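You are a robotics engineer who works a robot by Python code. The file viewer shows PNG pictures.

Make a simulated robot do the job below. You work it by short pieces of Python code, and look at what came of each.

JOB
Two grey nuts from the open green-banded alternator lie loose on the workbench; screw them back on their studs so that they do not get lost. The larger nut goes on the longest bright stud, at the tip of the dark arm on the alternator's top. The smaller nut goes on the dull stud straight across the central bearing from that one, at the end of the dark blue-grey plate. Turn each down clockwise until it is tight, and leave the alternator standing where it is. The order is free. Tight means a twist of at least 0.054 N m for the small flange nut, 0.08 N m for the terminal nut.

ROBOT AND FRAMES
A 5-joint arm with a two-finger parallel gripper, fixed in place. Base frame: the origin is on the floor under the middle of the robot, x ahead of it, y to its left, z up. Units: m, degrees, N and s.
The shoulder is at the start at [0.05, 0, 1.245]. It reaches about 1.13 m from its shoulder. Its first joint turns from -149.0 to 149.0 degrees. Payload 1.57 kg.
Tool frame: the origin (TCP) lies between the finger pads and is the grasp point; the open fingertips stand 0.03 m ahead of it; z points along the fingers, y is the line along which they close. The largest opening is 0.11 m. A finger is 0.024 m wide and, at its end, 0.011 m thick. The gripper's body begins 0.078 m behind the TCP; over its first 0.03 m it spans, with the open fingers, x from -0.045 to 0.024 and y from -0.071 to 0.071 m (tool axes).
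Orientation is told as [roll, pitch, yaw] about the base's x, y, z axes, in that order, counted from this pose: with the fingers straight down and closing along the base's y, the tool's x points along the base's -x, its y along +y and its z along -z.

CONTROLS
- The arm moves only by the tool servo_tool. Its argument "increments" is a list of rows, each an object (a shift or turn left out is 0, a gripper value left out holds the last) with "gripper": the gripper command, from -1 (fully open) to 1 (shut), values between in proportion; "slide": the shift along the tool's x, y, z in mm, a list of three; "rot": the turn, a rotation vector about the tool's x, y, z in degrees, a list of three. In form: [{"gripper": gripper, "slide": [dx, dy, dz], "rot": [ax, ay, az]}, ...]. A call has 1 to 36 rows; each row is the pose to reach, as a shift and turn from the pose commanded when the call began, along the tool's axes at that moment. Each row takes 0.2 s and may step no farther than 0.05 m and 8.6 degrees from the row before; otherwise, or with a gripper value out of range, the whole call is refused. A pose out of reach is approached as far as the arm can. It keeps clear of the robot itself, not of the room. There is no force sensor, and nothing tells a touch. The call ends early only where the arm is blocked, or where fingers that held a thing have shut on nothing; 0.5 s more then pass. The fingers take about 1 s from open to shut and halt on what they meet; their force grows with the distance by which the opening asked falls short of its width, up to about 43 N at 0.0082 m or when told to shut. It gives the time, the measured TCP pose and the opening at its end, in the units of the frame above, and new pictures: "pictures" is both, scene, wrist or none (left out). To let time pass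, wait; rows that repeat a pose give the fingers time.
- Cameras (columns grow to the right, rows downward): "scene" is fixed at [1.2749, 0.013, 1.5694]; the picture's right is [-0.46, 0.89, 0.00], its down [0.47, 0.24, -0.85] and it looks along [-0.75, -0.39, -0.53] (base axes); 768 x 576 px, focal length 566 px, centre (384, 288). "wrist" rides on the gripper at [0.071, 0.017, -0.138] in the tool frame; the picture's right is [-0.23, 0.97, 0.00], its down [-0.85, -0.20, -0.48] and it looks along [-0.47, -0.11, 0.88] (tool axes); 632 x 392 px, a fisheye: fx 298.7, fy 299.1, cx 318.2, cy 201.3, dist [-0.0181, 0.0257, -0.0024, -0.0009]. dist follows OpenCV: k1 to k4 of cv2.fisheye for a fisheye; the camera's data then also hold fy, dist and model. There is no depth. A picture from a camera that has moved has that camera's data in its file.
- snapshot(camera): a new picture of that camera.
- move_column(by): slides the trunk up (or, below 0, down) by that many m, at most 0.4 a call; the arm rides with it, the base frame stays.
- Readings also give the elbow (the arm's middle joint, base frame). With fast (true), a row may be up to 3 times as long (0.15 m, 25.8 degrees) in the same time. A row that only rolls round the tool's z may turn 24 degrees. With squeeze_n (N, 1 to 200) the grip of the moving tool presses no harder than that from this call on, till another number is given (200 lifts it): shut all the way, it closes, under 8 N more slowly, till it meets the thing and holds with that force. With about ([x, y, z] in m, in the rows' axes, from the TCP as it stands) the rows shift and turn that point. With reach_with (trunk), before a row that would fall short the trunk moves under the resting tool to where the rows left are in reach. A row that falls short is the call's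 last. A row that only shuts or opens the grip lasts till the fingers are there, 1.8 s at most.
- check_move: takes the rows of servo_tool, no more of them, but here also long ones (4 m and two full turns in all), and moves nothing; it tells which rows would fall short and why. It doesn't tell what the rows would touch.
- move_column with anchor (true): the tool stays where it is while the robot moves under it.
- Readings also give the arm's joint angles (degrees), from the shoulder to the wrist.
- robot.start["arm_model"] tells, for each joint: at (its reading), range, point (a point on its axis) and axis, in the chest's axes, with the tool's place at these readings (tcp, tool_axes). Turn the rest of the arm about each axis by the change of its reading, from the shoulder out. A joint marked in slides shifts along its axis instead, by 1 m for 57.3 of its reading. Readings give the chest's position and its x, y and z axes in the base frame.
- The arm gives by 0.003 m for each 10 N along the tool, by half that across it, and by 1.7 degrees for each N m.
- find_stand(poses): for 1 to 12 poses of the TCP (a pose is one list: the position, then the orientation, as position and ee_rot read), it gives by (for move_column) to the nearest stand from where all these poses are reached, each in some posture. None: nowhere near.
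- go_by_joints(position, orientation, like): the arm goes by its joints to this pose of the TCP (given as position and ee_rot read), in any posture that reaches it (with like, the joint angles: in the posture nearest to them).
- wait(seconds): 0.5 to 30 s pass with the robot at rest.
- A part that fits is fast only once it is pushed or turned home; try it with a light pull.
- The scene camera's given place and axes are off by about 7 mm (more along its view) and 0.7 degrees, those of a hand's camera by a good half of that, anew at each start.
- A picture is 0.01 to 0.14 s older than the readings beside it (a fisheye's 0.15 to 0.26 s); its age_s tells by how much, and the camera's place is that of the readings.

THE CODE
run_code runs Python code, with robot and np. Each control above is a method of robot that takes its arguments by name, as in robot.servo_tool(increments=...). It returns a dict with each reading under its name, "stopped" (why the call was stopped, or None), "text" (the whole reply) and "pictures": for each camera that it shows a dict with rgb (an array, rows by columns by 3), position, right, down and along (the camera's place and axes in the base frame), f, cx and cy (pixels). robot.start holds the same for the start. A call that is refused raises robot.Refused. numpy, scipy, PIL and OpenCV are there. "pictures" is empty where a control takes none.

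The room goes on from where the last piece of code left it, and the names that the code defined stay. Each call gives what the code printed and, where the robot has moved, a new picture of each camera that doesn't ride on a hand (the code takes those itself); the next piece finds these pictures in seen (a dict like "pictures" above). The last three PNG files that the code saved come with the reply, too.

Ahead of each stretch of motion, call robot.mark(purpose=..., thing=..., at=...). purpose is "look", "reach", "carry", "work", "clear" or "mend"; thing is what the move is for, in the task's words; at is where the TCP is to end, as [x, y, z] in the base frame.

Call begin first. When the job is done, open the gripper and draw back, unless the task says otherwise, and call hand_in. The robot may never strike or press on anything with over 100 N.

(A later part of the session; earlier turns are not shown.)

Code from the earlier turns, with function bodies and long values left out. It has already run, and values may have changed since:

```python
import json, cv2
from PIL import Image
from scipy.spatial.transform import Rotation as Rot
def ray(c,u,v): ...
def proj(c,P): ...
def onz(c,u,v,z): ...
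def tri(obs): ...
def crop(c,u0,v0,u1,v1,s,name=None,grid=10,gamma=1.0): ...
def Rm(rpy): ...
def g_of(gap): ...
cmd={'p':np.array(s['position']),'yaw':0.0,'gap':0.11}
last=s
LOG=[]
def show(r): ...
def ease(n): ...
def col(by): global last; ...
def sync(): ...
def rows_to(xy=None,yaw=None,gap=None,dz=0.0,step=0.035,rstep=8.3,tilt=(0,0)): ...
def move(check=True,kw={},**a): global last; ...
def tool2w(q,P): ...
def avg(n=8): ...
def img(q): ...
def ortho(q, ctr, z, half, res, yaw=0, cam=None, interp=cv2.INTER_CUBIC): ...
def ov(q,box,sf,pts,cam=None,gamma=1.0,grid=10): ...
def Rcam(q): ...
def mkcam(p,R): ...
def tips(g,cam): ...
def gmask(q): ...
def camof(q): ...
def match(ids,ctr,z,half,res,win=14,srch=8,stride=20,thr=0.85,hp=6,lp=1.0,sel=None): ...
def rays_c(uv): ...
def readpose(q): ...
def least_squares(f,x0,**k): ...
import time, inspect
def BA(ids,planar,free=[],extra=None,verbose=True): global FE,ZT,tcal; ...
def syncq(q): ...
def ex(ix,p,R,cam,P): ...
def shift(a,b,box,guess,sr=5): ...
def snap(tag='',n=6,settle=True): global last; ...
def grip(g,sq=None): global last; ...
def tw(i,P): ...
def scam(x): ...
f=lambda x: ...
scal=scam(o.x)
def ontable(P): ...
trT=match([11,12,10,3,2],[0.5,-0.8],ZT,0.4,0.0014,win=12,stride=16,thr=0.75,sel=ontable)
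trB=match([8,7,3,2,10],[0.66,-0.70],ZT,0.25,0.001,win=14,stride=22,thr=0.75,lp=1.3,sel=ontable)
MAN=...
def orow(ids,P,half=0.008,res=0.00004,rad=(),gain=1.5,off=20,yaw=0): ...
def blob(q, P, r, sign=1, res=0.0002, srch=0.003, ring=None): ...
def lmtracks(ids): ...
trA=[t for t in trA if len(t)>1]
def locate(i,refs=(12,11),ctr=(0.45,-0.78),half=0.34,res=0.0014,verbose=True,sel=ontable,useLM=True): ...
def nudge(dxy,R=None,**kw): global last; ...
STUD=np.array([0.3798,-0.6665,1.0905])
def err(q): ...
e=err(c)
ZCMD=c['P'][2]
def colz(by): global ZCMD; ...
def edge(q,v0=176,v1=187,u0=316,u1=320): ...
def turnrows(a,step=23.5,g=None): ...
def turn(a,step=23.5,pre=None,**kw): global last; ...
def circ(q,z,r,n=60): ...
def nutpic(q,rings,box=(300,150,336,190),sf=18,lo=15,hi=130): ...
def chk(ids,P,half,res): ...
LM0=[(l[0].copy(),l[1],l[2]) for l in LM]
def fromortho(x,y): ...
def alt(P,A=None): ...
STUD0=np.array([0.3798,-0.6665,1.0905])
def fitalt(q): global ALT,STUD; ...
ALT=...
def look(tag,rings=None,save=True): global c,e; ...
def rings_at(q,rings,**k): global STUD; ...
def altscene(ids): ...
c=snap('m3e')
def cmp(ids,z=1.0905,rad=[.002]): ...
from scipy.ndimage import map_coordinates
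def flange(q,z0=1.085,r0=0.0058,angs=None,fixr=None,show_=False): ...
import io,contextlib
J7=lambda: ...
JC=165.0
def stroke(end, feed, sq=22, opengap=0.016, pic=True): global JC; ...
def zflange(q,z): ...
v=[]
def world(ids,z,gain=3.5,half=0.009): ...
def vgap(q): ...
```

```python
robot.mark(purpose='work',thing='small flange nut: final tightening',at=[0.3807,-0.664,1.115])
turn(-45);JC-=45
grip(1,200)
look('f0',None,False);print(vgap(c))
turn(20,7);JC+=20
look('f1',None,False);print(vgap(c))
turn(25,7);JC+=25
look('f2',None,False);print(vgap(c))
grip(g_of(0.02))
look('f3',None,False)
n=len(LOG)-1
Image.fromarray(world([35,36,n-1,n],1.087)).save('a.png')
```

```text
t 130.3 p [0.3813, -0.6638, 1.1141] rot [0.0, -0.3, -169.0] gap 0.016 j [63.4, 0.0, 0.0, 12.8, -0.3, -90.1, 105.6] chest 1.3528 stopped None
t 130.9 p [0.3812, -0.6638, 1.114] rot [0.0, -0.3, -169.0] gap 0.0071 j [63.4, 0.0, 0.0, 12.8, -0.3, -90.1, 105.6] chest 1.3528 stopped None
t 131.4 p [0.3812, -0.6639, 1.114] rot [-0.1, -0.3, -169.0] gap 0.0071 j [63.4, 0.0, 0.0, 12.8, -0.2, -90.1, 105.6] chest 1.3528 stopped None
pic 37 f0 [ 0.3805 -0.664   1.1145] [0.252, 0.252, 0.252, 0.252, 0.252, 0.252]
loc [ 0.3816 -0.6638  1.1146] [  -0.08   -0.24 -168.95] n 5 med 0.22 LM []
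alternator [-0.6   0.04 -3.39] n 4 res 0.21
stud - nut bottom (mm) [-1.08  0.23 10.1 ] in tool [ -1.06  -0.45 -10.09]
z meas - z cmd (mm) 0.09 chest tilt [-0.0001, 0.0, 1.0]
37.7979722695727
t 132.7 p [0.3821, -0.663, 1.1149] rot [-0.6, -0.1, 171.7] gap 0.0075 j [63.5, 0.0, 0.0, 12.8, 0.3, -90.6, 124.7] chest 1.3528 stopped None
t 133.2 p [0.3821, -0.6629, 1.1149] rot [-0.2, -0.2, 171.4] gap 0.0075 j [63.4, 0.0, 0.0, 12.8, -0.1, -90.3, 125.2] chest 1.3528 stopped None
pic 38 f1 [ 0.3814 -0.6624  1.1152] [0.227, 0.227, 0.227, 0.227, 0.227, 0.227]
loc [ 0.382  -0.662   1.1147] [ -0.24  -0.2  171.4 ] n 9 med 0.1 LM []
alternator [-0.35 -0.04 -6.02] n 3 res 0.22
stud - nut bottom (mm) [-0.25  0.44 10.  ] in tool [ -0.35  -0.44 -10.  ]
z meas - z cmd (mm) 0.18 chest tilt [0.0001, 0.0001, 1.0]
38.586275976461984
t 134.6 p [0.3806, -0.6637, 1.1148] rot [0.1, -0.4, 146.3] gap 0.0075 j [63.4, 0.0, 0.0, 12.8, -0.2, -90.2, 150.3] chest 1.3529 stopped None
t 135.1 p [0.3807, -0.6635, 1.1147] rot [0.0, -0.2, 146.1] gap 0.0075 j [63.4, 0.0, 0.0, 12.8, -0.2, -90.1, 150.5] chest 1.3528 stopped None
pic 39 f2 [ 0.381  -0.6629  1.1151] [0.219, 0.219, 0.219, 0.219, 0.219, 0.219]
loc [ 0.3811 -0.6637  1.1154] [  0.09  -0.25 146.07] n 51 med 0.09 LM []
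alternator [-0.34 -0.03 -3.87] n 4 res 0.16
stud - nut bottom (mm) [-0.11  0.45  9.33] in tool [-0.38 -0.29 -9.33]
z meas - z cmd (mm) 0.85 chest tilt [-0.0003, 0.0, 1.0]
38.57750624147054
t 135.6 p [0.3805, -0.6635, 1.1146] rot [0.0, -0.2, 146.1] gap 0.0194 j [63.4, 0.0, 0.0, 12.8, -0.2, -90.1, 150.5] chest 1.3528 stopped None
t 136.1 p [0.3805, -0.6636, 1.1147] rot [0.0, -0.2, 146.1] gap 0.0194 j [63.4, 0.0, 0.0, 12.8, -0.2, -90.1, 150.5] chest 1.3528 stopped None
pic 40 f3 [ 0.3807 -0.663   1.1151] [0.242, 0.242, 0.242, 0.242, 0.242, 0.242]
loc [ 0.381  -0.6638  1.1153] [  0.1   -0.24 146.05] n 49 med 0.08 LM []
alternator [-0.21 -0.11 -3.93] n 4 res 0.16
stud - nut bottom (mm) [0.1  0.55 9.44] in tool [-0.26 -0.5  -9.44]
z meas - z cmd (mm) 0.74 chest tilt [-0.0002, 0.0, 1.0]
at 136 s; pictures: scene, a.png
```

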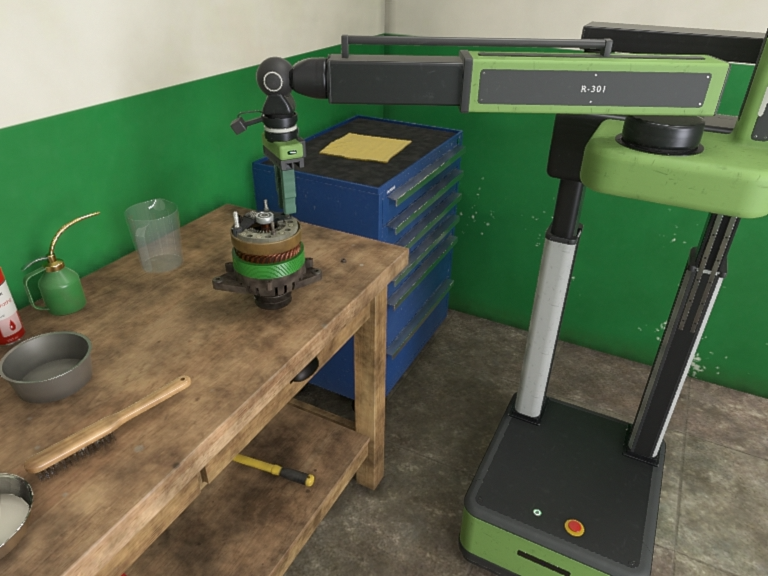

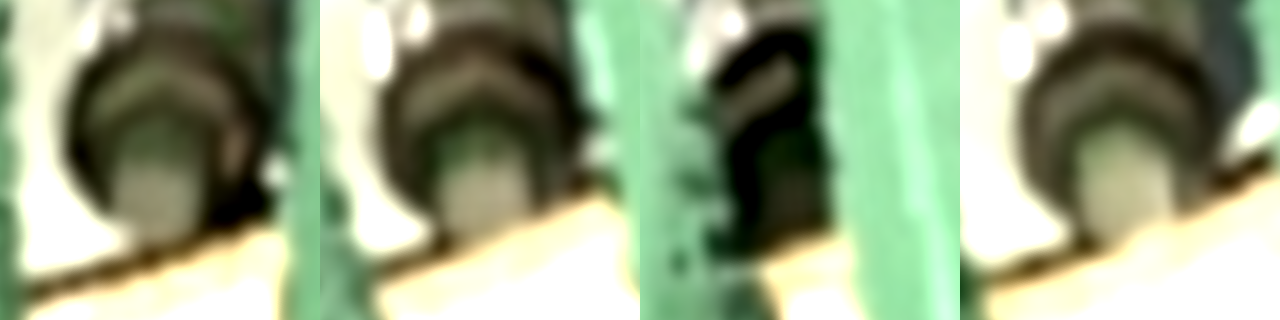

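```python
turn(-45);JC-=45
grip(1,32)
turn(11,6);JC+=11
grip(g_of(0.024))
robot.mark(purpose='clear',thing='small flange nut',at=[0.381,-0.664,1.15])
colz(0.035)
look('clearS',[(1.0905,.002),(1.0835,.0058),(1.0713,.0055)])
crop(c,0,0,632,392,2,'w.png',50)
crop(c['scene'],220,180,320,250,12,'b.png',10,0.8)
for i in (12,13,16):
    print(i,proj(LOG[i]['cam'],onz(LOG[12]['cam'],437.8,122.6,ZT+.006)))
print(onz(LOG[12]['cam'],437.8,122.6,ZT+.006),onz(scal,343,260,ZT+.003))
```

```text
t 137.1 p [0.3803, -0.665, 1.1139] rot [-0.1, 0.0, -168.8] gap 0.0194 j [63.5, 0.0, 0.0, 12.7, 0.0, -90.1, 105.4] chest 1.3528 stopped None
t 137.9 p [0.3806, -0.6639, 1.1137] rot [-0.1, 0.0, -168.8] gap 0.0069 j [63.5, 0.0, 0.0, 12.7, 0.0, -90.1, 105.4] chest 1.3528 stopped None
t 138.8 p [0.3805, -0.6629, 1.1148] rot [-0.2, 0.1, -179.6] gap 0.0068 j [63.5, 0.0, 0.0, 12.7, 0.2, -90.2, 116.1] chest 1.3528 stopped None
t 139.4 p [0.3811, -0.6649, 1.1148] rot [-0.1, -0.4, -179.7] gap 0.0241 j [63.5, 0.0, 0.0, 12.8, -0.2, -90.3, 116.3] chest 1.3529 stopped None
t 140.4 p [0.3797, -0.664, 1.1489] rot [-0.1, -0.4, -179.7] gap 0.0241 j [63.5, 0.0, 0.0, 12.8, -0.2, -90.2, 116.2] chest 1.3872 stopped None
t 140.9 p [0.3796, -0.664, 1.1487] rot [-0.1, -0.4, -179.7] gap 0.0241 j [63.5, 0.0, 0.0, 12.8, -0.2, -90.2, 116.2] chest 1.3869 stopped None
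pic 41 clearS [ 0.3789 -0.6635  1.1493] [0.235, 0.235, 0.235, 0.235, 0.235, 0.235]
loc [ 0.3791 -0.6636  1.1492] [  -0.14   -0.37 -179.72] n 1 med 0.91 LM []
alternator [-1.85 -0.07 -5.57] n 3 res 0.16
stud - nut bottom (mm) [  1.05   1.75 -24.49] in tool [ 1.22 -1.69 24.49]
z meas - z cmd (mm) -0.33 chest tilt [-0.0002, 0.0, 1.0]
12 [437.8 122.6]
13 [445.4953 127.8479]
16 [447.7328 129.4269]
[ 0.2    -0.6386  0.8843] [ 0.199  -0.6405  0.8813]
at 141 s; pictures: scene, clearS.png, w.png, b.png
```

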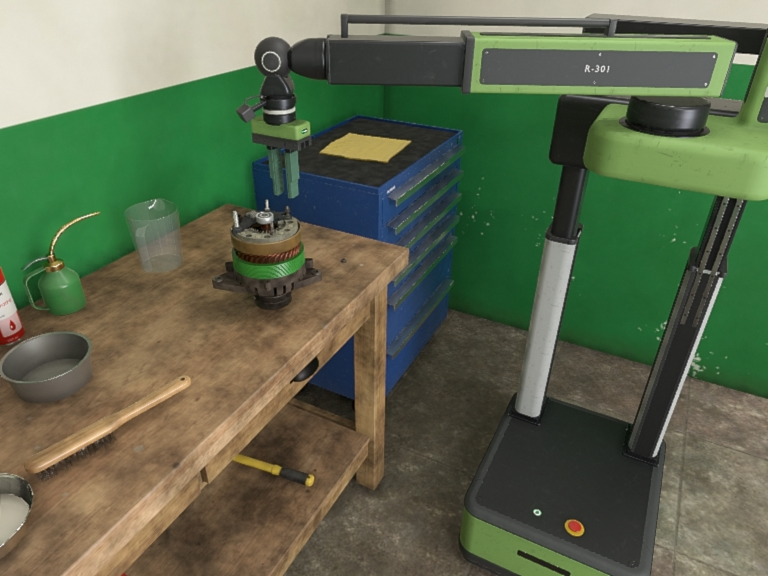

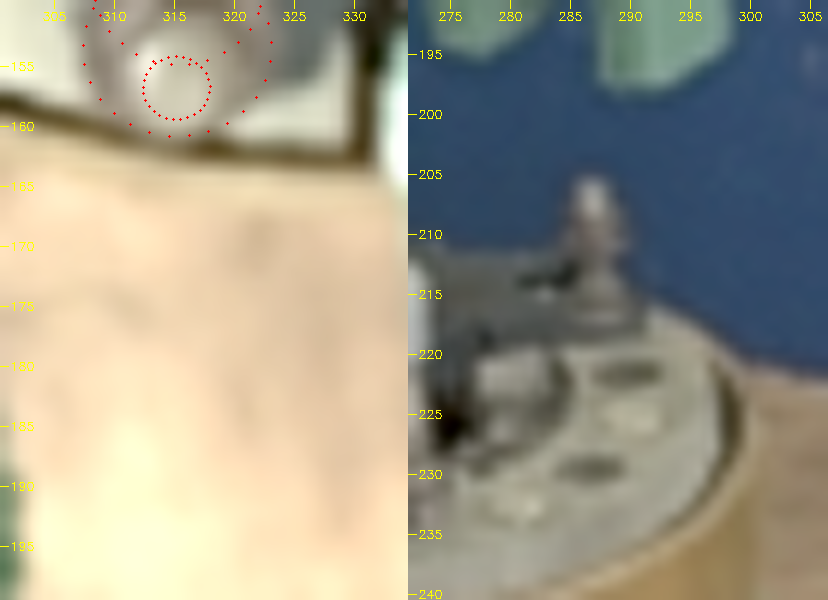

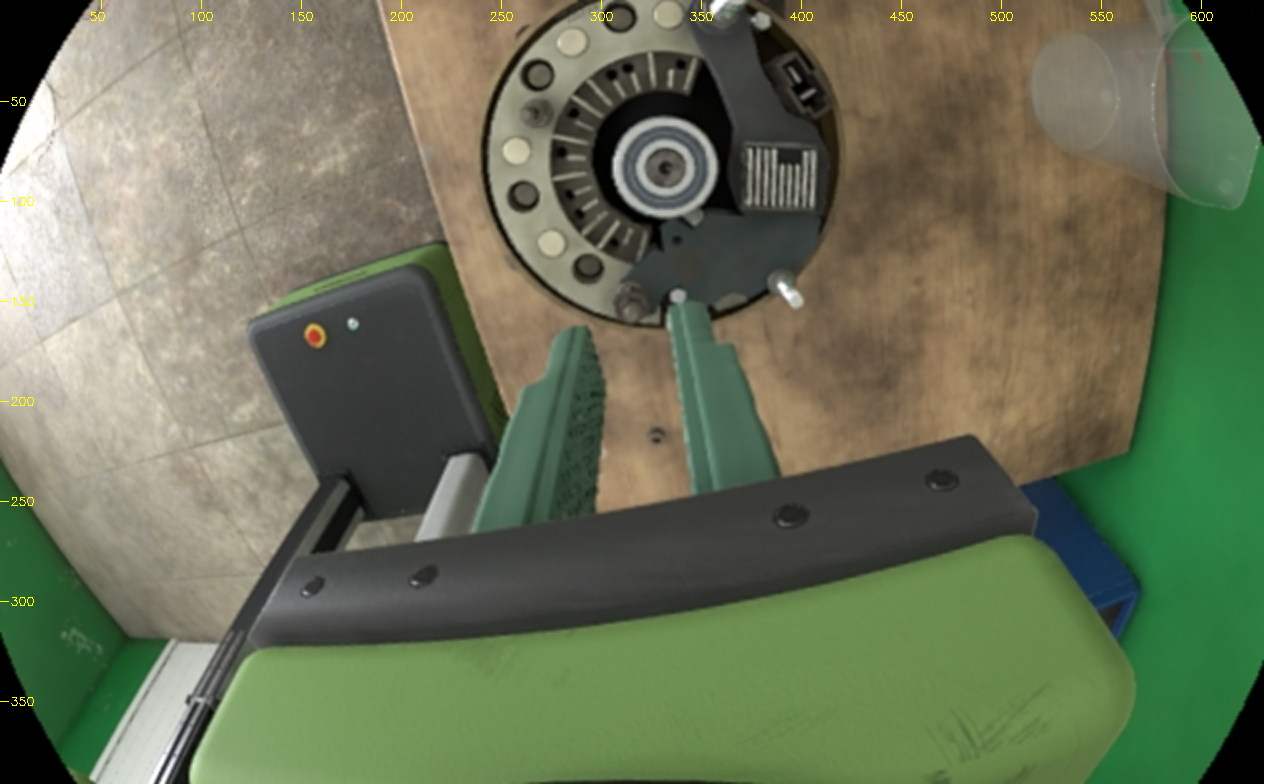

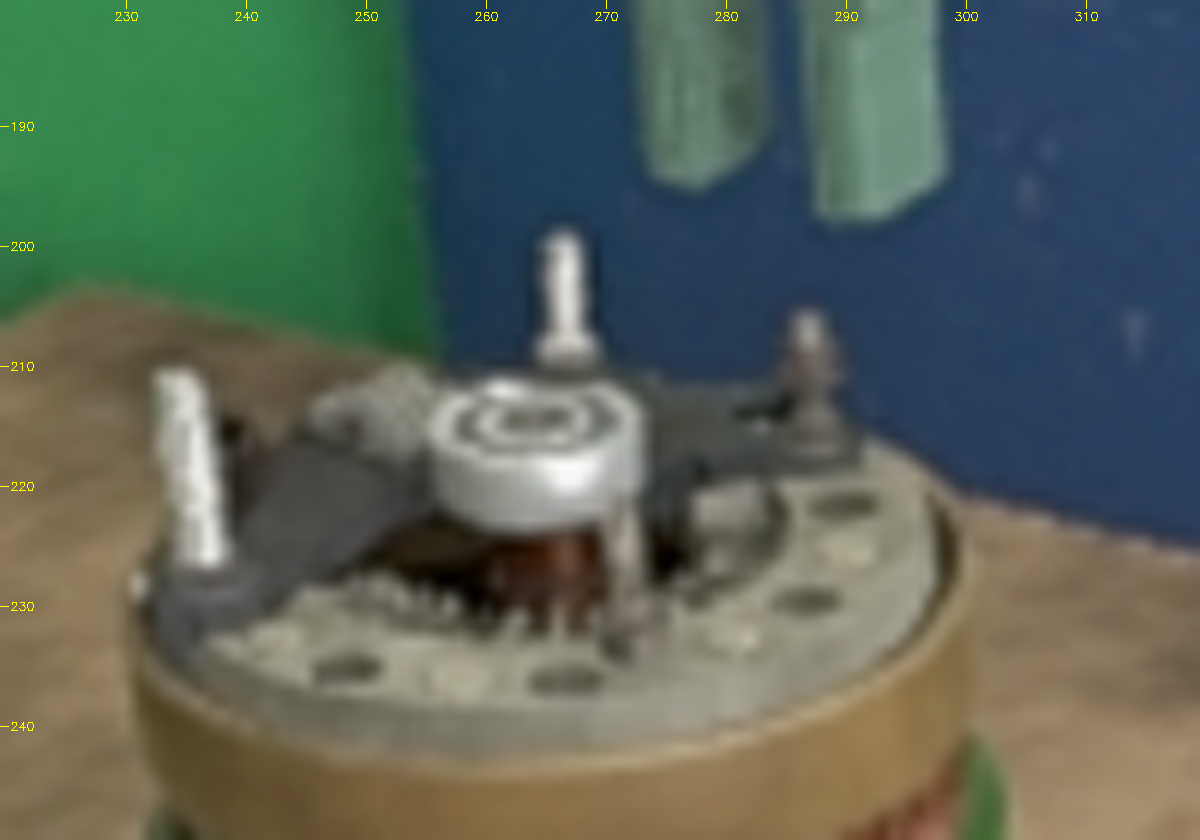

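```python
NA=np.array([0.2,-0.6386,ZT+.006])
ids_=[12,13,14,15,16,17,18,19,20,30]
O=[ortho(LOG[i],NA,NA[2],0.012,0.00006,0,LOG[i]['cam'],cv2.INTER_LANCZOS4)[0] for i in ids_+[25,26,41]]
def u8(o,g=2.5,off=25): return np.clip((o-off)*g,0,255).astype(np.uint8)
Image.fromarray(np.vstack([np.hstack([u8(np.mean(O[:5],0)),u8(np.mean(O[5:7],0)),u8(np.mean(O[7:10],0))]),np.hstack([u8(o) for o in O[10:]])])).save('a.png')
```

```text
at 141 s; pictures: a.png
```

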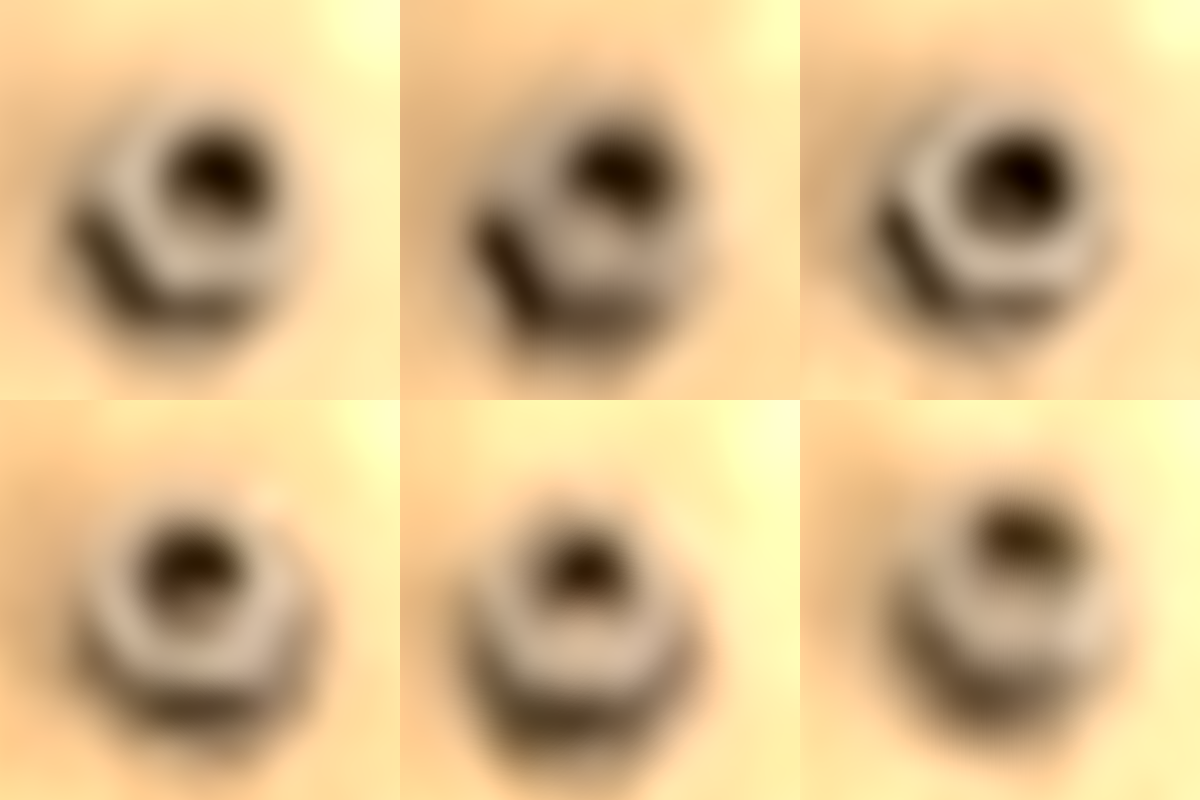

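```python
robot.mark(purpose='reach',thing='larger terminal nut',at=[0.1995,-0.6385,0.912])
cmd['p']=np.array([0.3806,-0.6640,1.1495]);cmd['yaw']=-179.7;cmd['R']=Rm([0,0,-179.7])
move(xy=[0.1995,-0.6385],yaw=-90,step=0.025,rstep=8.3)
c=snap('overA');iA=len(LOG)-1
locate(iA,refs=(12,19,13),ctr=(0.28,-0.75),half=0.25,useLM=False)
crop(c,0,0,632,392,2,'w.png',50)
assert np.hypot(*(c['P'][:2]-NA[:2]))<0.006
ZCMD=c['P'][2]
colz(0.925-c['P'][2])
c=snap('lowA')
locate(len(LOG)-1,refs=(iA,),ctr=(0.22,-0.66),half=0.14,res=0.0011,useLM=False)
crop(c,290,135,350,195,14,'a.png',5,0.7)
print(last['chest axes'])
```

```text
t 144.0 p [0.199, -0.6393, 1.1494] rot [0.0, -0.1, -90.2] gap 0.0241 j [76.8, 0.0, 0.0, 7.8, -0.1, -90.0, 13.4] chest 1.3875 stopped None
t 144.5 p [0.1989, -0.6393, 1.1494] rot [-0.1, -0.1, -90.3] gap 0.0241 j [76.8, 0.0, 0.0, 7.8, -0.1, -90.0, 13.5] chest 1.3875 stopped None
pic 42 overA [ 0.1986 -0.6392  1.1494] [0.23, 0.23, 0.23, 0.23, 0.23, 0.23]
loc [ 0.1992 -0.6365  1.15  ] [ -0.1    0.04 -90.26] n 166 med 0.14 LM []
t 147.5 p [0.1995, -0.6387, 0.9233] rot [-0.1, -0.1, -90.3] gap 0.0241 j [76.8, 0.0, 0.0, 7.8, -0.1, -90.0, 13.5] chest 1.1616 stopped None
t 148.0 p [0.1995, -0.6387, 0.9235] rot [-0.1, -0.1, -90.3] gap 0.0241 j [76.8, 0.0, 0.0, 7.8, -0.1, -90.0, 13.5] chest 1.1618 stopped None
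pic 43 lowA [ 0.1983 -0.6386  0.924 ] [0.238, 0.238, 0.238, 0.238, 0.238, 0.238]
loc [ 0.1986 -0.6357  0.9239] [ -0.11  -0.   -90.29] n 47 med 0.15 LM []
[[1.0, 0.0, 0.0002], [0.0, 1.0, 0.0], [-0.0002, 0.0, 1.0]]
at 148 s; pictures: scene, w.png, a.png
```

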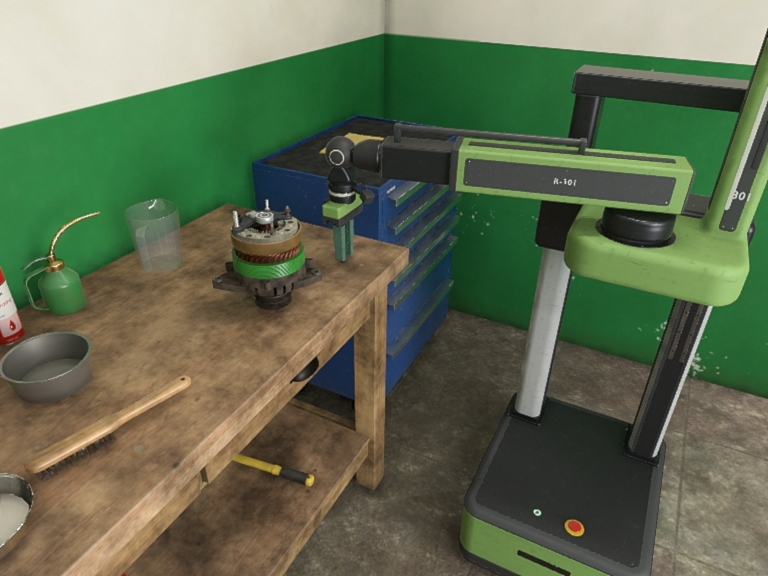

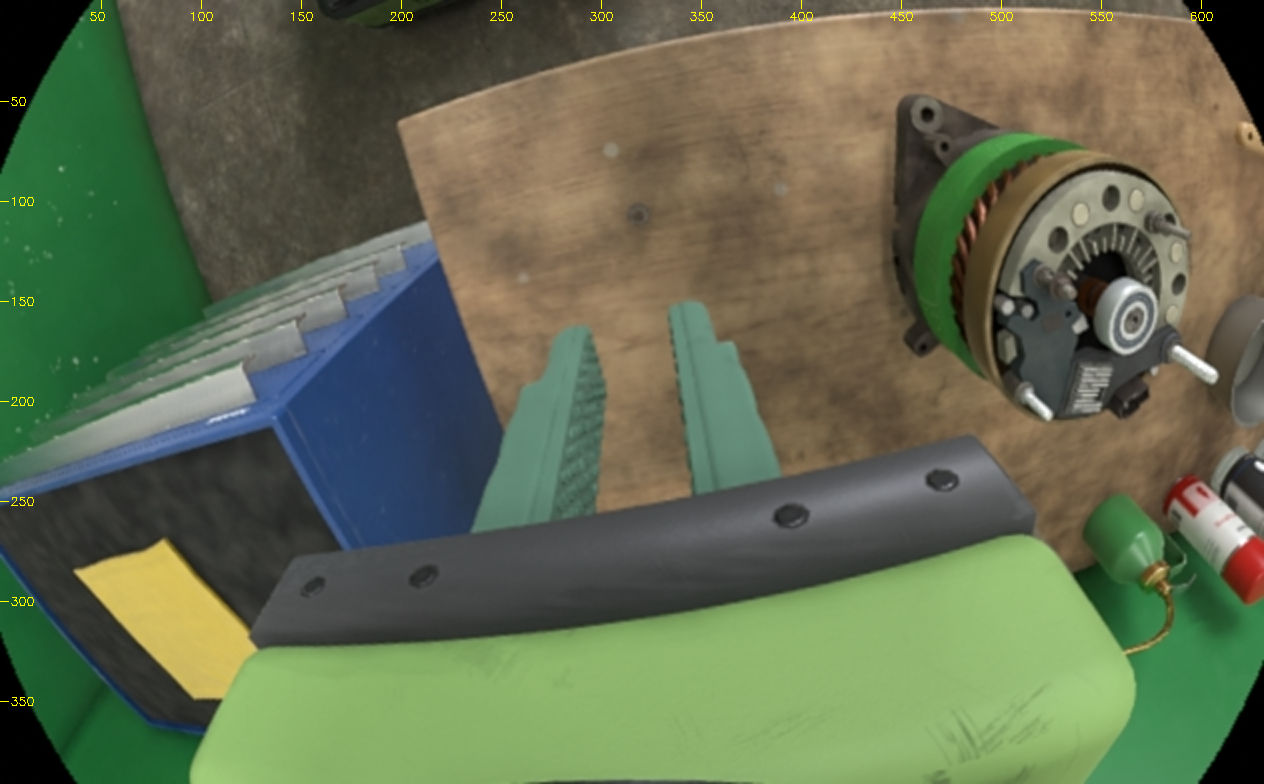

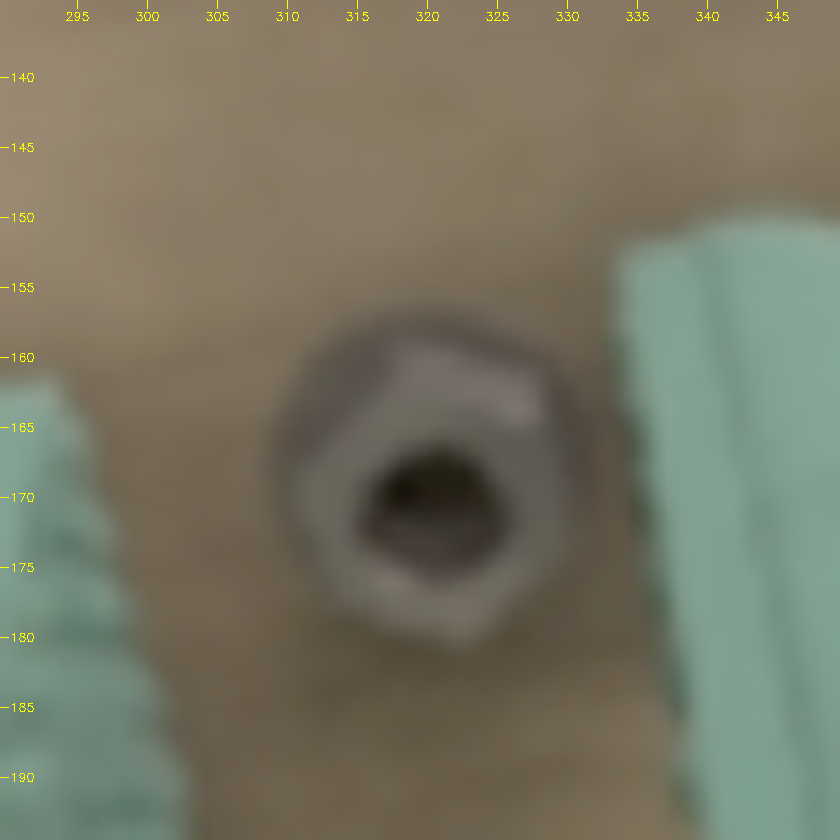

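```python
t0=time.time()
def ontable2(P): return -1.12<P[1]<-0.56 and P[0]>0.095 and np.hypot(P[0]-.43,P[1]+.69)>0.06
trC=match([42,12,19,25,26,41,11,23,10],[0.40,-0.82],ZT,0.33,0.0014,win=12,stride=18,thr=0.78,sel=ontable2)
trD=match([43,42,25],[0.2,-0.66],ZT,0.13,0.001,win=14,stride=12,thr=0.72,lp=1.6,hp=8,sel=ontable2)
print(len(trC),len(trD))
ZC=[(2,3,0),(3,7,-0.0948),(8,10,0.25),(10,11,0),(11,12,0),(42,43,-0.225)];COL=[(8,10),(42,43)]
def ex(ix,p,R,cam,P):
    r=[np.zeros(0)]
    for a,b,dz in ZC:
        if a in ix and b in ix: r.append([(p[ix[b],2]-p[ix[a],2]-dz)/4e-4])
    for a,b in COL:
        if a in ix and b in ix:
            r.append((p[ix[b]]-p[ix[a]])[:2]/1.5e-4);r.append(Rot.from_matrix(R[ix[a]].T@R[ix[b]]).as_rotvec(degrees=True)/0.02)
    return np.concatenate(r)
tcal_old=tcal
ids=[2,3,7,8,10,11,12,19,23,25,26,41,42,43]
PF=BA(ids,trB+trT[::2]+trC+trD,trA*4+list(MAN.values()),extra=ex)
PM2=dict(zip(MAN,PF[4*len(trA):]));print(PM2)
print(time.time()-t0,'tcp over bench now',c['P'][2]-ZT,'at first grasp',LOG[8]['P'][2]-ZT)
for uv,h in (((320.3,167.6),.0008),((320.4,171.1),.007)):
    N=onz(c['cam'],*uv,ZT+h);print(N,c['R'].T@(N-c['P']))
Image.fromarray(orow([43],N,0.011,0.00003,[.0035,.006],gain=3,off=25,yaw=-90.3)).save('a.png')
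```

```text
326 175
2 hoverB [ 0.6453 -0.6597  1.0066] [ -0.2    0.14 -47.67] d [0.5  0.83 0.52 0.25 0.21 0.3 ]
3 overB [ 0.6571 -0.641   1.0067] [ -0.33  -0.25 -48.02] d [-2.55 -2.86 -0.11  0.   -0.05  0.08]
7 lowB4 [ 0.6615 -0.6378  0.9118] [ -0.18   0.07 -33.15] d [-0.07  0.84 -0.05  0.01 -0.01 -0.03]
8 lowB5 [ 0.6596 -0.6351  0.9128] [  0.26  -0.16 -33.15] d [ 0.35 -0.84  0.46  0.01  0.01 -0.12]
10 upB [ 0.6598 -0.6349  1.1624] [  0.28  -0.16 -33.14] d [ 0.08  0.51  0.06  0.04  0.02 -0.1 ]
11 midB [ 0.4696 -0.657   1.1624] [ 0.14  0.12 55.1 ] d [ 0.23  0.27 -0.33  0.05  0.01  0.02]
12 overS [ 0.3805 -0.6675  1.1626] [  0.03  -0.23 100.81] d [-0.76 -0.36  0.49  0.07 -0.04  0.03]
19 back1 [ 0.3795 -0.6667  1.1212] [ 0.21 -0.22 71.  ] d [-0.76 -0.11  0.4  -0.07  0.02  0.1 ]
23 m3 [ 0.3806 -0.6651  1.117 ] [  0.22  -0.01 -18.84] d [ 0.04  0.09 -0.03 -0.   -0.08 -0.02]
25 m3c [ 0.3808 -0.6655  1.1168] [  0.22   0.27 -78.75] d [ 0.25 -0.5  -0.46 -0.03 -0.01 -0.02]
26 m3d [ 0.3808 -0.6659  1.1165] [  -0.06    0.   -119.13] d [-0.47 -0.04 -0.7   0.08  0.08 -0.01]
41 clearS [ 0.3794 -0.6643  1.1492] [  -0.1    -0.32 -179.69] d [ 0.53 -0.78 -0.06 -0.04 -0.06  0.04]
42 overA [ 0.199  -0.6387  1.1492] [ -0.04  -0.07 -90.24] d [ 0.42  0.54 -0.19  0.02 -0.05  0.06]
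43 lowA [ 0.1984 -0.6382  0.924 ] [ -0.06  -0.06 -90.26] d [ 0.19  0.38  0.01 -0.02 -0.    0.05]
cam [ 0.0728  0.0173 -0.1443] [ 0.04 -0.02  0.04 10.27  0.26  0.78] sd [0.16 0.13 0.41 0.02 0.03 0.05 0.47 0.12 0.12] ZT 0.8802672077454259 med err 0.05645372995491079 833
{'St': array([ 0.3793, -0.6669,  1.092 ]), 'Sb': array([ 0.3797, -0.6676,  1.0729]), 'Sn': array([ 0.3796, -0.6673,  1.075 ]), 'Bt': array([ 0.4845, -0.7118,  1.1077]), 'Bb': array([ 0.4843, -0.7118,  1.0762]), 'bear': array([ 0.4296, -0.6854,  1.0885]), 'disc': array([ 0.4852, -0.6945,  1.0681]), 'pin': array([ 0.481 , -0.7275,  1.067 ]), 'dot': array([ 0.3638, -0.6828,  1.0668])}
6.964969158172607 tcp over bench now 0.04371838156607177 at first grasp 0.032556271623102595
[ 0.1998 -0.6397  0.8811] [-0.0014  0.0014  0.0429]
[ 0.1999 -0.6396  0.8873] [-0.0014  0.0015  0.0367]
at 148 s; pictures: a.png
```

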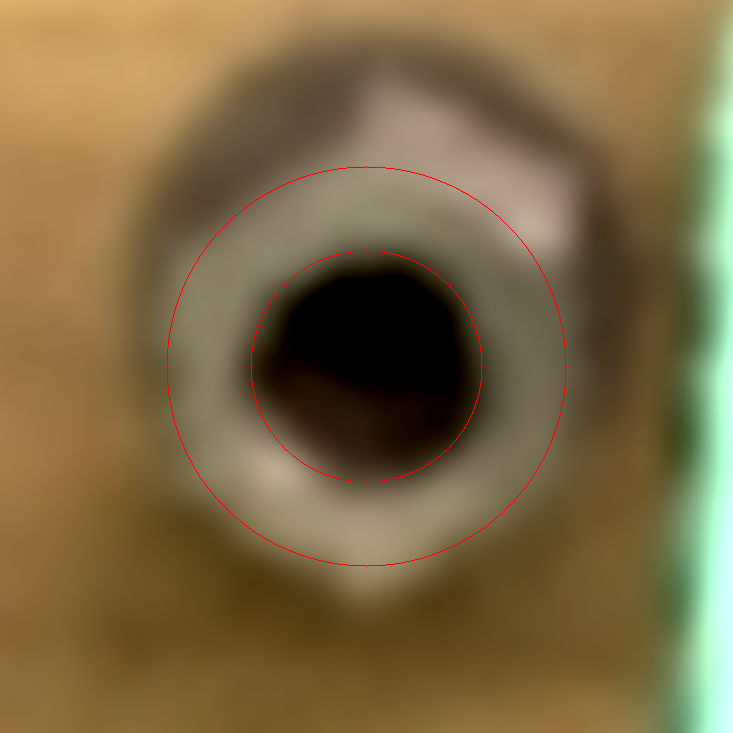

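```python
NA=np.array([0.19985,-0.63965,ZT])
nudge((NA-c['P'])[:2])
colz(-0.0117)
c=snap('atA')
locate(len(LOG)-1,refs=(43,),ctr=(0.2,-0.65),half=0.13,res=0.0008,useLM=False,sel=ontable2)
print(c['R'].T@(NA-c['P']),last['chest axes'][2])
crop(c,290,140,350,200,14,'a.png',5,0.7)
```

```text
t 148.6 p [0.2012, -0.6389, 0.9244] rot [-0.1, -0.1, -90.3] gap 0.0241 j [76.6, 0.0, 0.0, 7.9, -0.1, -90.1, 13.6] chest 1.1618 stopped None
t 149.4 p [0.2006, -0.6387, 0.9115] rot [-0.1, -0.1, -90.3] gap 0.0241 j [76.7, 0.0, 0.0, 7.8, -0.1, -90.0, 13.6] chest 1.1496 stopped None
t 149.9 p [0.2007, -0.6387, 0.9116] rot [-0.1, -0.1, -90.3] gap 0.0241 j [76.7, 0.0, 0.0, 7.8, -0.1, -90.0, 13.6] chest 1.1497 stopped None
pic 44 atA [ 0.2003 -0.6394  0.9124] [0.24, 0.24, 0.24, 0.24, 0.24, 0.24]
loc [ 0.2008 -0.6391  0.9124] [ -0.09  -0.08 -90.26] n 88 med 0.05 LM []
[-0.0005 -0.0009  0.0321] [-0.0002, 0.0, 1.0]
at 150 s; pictures: scene, a.png
```

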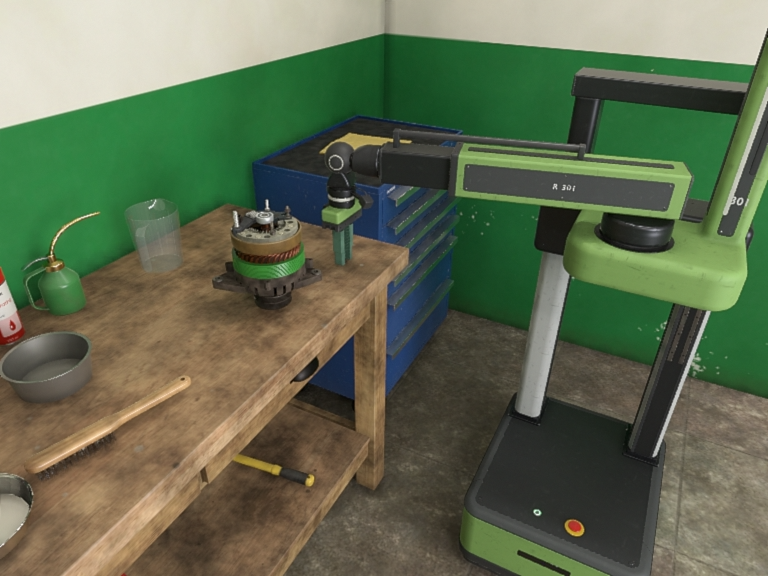

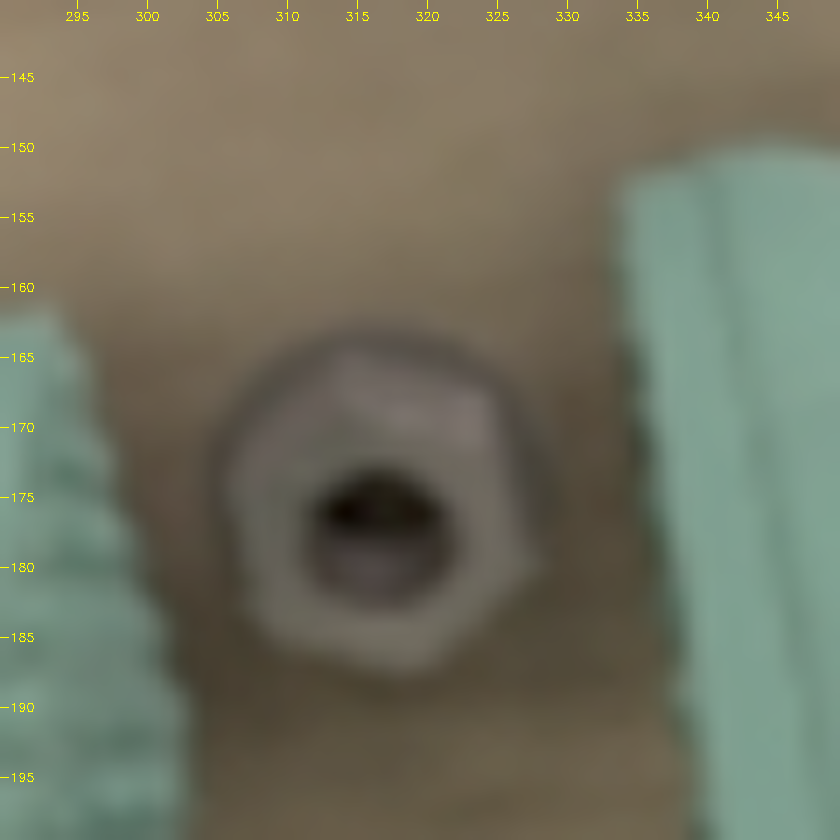

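```python
grip(1,18)
assert 0.009<last['finger_gap']<0.0125
robot.mark(purpose='carry',thing='larger terminal nut to the longest bright stud',at=[0.4815,-0.717,1.135])
colz(0.25)
c=snap('upA')
locate(len(LOG)-1,refs=(42,),ctr=(0.28,-0.75),half=0.25,useLM=False,sel=ontable2)
crop(c,290,140,350,200,14,'a.png',5,0.7)
# landmarks in the refitted frame
locate(13,refs=(12,11),useLM=False,sel=ontable2);locate(16,refs=(12,11),useLM=False,sel=ontable2)
new=[]
for P,r,sg in LM0:
    P=P+[-.0003,-.0004,.0016]
    t=[(LOG[i]['cam'],blob(LOG[i],P,r,sg,srch=0.002)) for i in (10,11,12,13,16)];t=[(a,*b) for a,b in t if b is not None]
    if len(t)>=3 and (t[0][0] is LOG[10]['cam'] or t[0][0] is LOG[11]['cam']): Q,res=tri(t)
    else: Q=np.mean([onz(*o,P[2]) for o in t],0);res=None
    print(P,Q,len(t),res);new.append((Q,r,sg))
LM0=new;AC0=LM0[0][0].copy();SMALL0=PM2['St'].copy()
STUD0=np.array([0.4844,-0.7118,1.1077]);ALT=np.array([0,0,-5.5]);fitalt(c);print(STUD)
Image.fromarray(ov(c,(480,80,620,210),8,[proj(c['cam'],alt(l[0])) for l in LM0]+[proj(c['cam'],STUD),proj(c['cam'],alt(SMALL0))],gamma=0.8)).save('b.png')
```

```text
t 151.1 p [0.2003, -0.6387, 0.9116] rot [-0.1, -0.1, -90.3] gap 0.0114 j [76.7, 0.0, 0.0, 7.8, -0.1, -90.0, 13.6] chest 1.1497 stopped None
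t 154.4 p [0.2008, -0.6389, 1.1629] rot [-0.1, -0.1, -90.3] gap 0.0114 j [76.7, 0.0, 0.0, 7.8, -0.1, -90.0, 13.6] chest 1.4005 stopped None
t 154.9 p [0.2008, -0.6389, 1.1627] rot [-0.1, -0.1, -90.3] gap 0.0114 j [76.7, 0.0, 0.0, 7.8, -0.1, -90.0, 13.6] chest 1.4004 stopped None
pic 45 upA [ 0.1998 -0.6389  1.1627] [0.233, 0.233, 0.233, 0.233, 0.233, 0.233]
loc [ 0.2004 -0.6389  1.1627] [ -0.04  -0.07 -90.28] n 118 med 0.06 LM []
loc [ 0.3793 -0.6669  1.1293] [  0.04  -0.22 100.74] n 261 med 0.06 LM []
loc [ 0.3796 -0.667   1.1217] [  0.05  -0.2  100.75] n 247 med 0.06 LM []
[ 0.4297 -0.6853  1.0878] [ 0.4297 -0.6854  1.0878] 5 [array([-0.02, -0.71]), array([-0.31,  0.01]), array([-0.08, -0.15]), array([-0.18, -0.2 ]), array([-0.09, -0.14])]
[ 0.4852 -0.6946  1.067 ] [ 0.4855 -0.6942  1.0665] 5 [array([ 0.01, -0.56]), array([-0.1 ,  0.18]), array([ 0.06, -0.11]), array([-0.14, -0.23]), array([-0.19, -0.16])]
[ 0.3638 -0.6823  1.0671] [ 0.3638 -0.6825  1.0669] 3 [array([ 0.02, -0.01]), array([0.1 , 0.01]), array([-0.14, -0.03])]
[ 0.4799 -0.6587  1.067 ] [ 0.48   -0.6583  1.0664] 4 [array([ 0.02, -0.51]), array([-0.12, -0.19]), array([-0.27, -0.13]), array([ 0.04, -0.08])]
[ 0.4421 -0.6316  1.067 ] [ 0.4418 -0.6316  1.067 ] 1 None
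[ 0.4804 -0.728   1.067 ] [ 0.4808 -0.7276  1.0666] 5 [array([ 0.07, -0.69]), array([-0.26, -0.  ]), array([-0.12, -0.25]), array([-0.15, -0.15]), array([-0.1 ,  0.04])]
alternator [ 0.45 -0.5  -5.6 ] n 6 res 0.46
[ 0.482  -0.7175  1.1077]
at 155 s; pictures: scene, a.png, b.png
```

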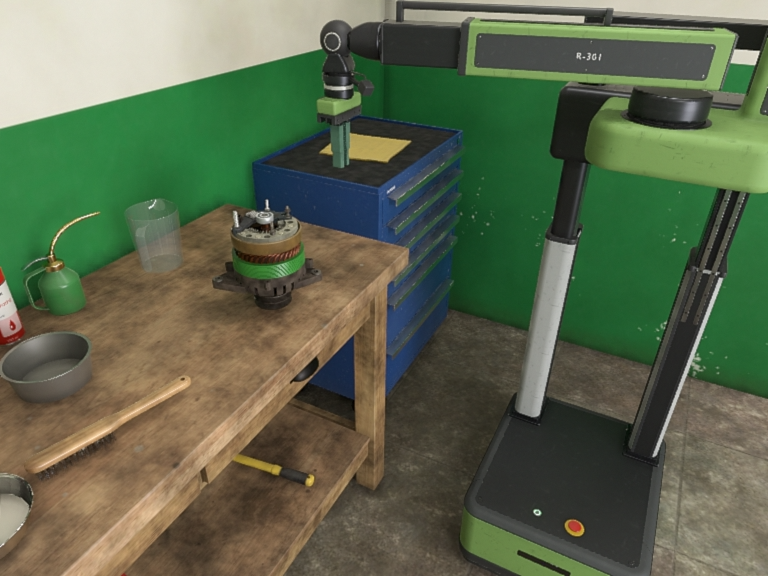

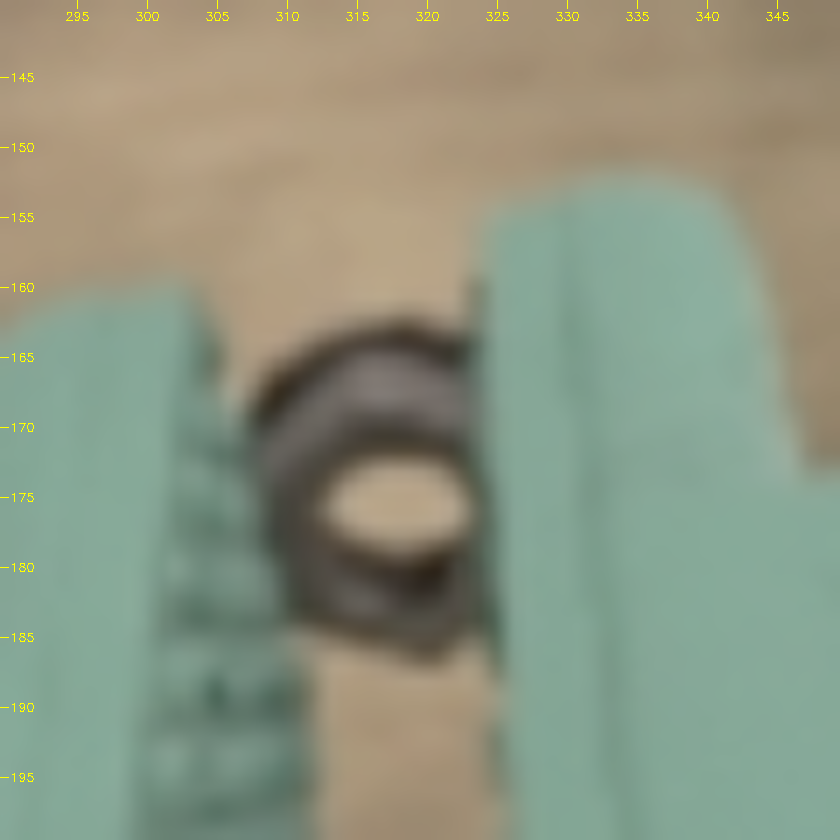

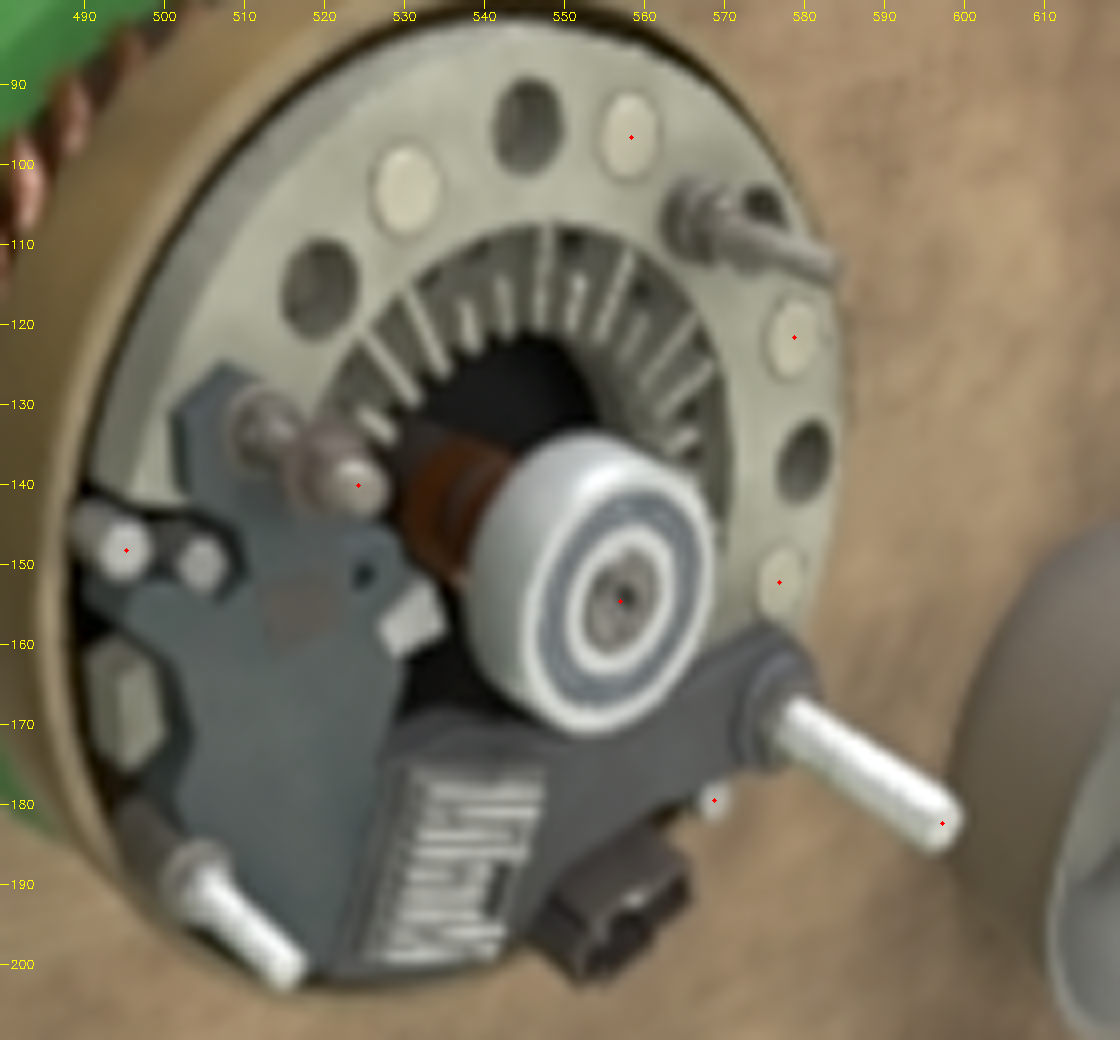

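```python
zb=LOG[44]['P'][2]-ZT;h=onz(tcal,318.0,175.5,zb-.0035);print(zb,h)
NH=np.array([h[0],h[1],zb])
cmd['p']=c['P'].copy();cmd['yaw']=-90.28;cmd['R']=Rm([0,0,-90.28])
tgt=np.array([0.4817,-0.7171])-(Rm([0,0,106])@NH)[:2]
move(xy=tgt,yaw=106,step=0.025,rstep=8.3)
c=snap('overBig');locate(len(LOG)-1,useLM=False,sel=ontable2);fitalt(c);e=err(c)
crop(c,0,0,632,392,2,'w.png',50)
Image.fromarray(np.hstack([nutpic(c,[(1.1077,.003),(1.0762,.0035)],box=(295,125,345,190),sf=12,lo=0,hi=255),cv2.resize(orow([len(LOG)-1],STUD,0.008,0.00002,[.003],gain=1.2,off=0,yaw=106),(780,780))])).save('a.png')
```

```text
0.03213131432902372 [-0.0006  0.      0.0286]
NOT MOVED would fall short: row 24, 25, 26 (row 24: joint 5 at its end (1 is at the shoulder); short by 0.002 m and 30.0 degrees; another posture of the arm reaches the last pose; with reach_with the robot looks for a place from which the rows are in reach)
t 155.4 p [0.2008, -0.639, 1.1628] rot [-0.1, -0.1, -90.3] gap 0.0114 j [76.7, 0.0, 0.0, 7.8, -0.1, -90.0, 13.6] chest 1.4004 stopped None
pic 46 overBig [ 0.1999 -0.639   1.1628] [0.24, 0.24, 0.24, 0.24, 0.24, 0.24]
loc [ 0.2009 -0.6392  1.1628] [ -0.12  -0.04 -90.3 ] n 154 med 0.1 LM []
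alternator [ 0.53 -0.63 -5.59] n 6 res 0.37
stud - nut bottom (mm) [281.26 -77.8  -22.96] in tool [-76.32 281.71  22.44]
at 155 s; pictures: scene, w.png, a.png
```

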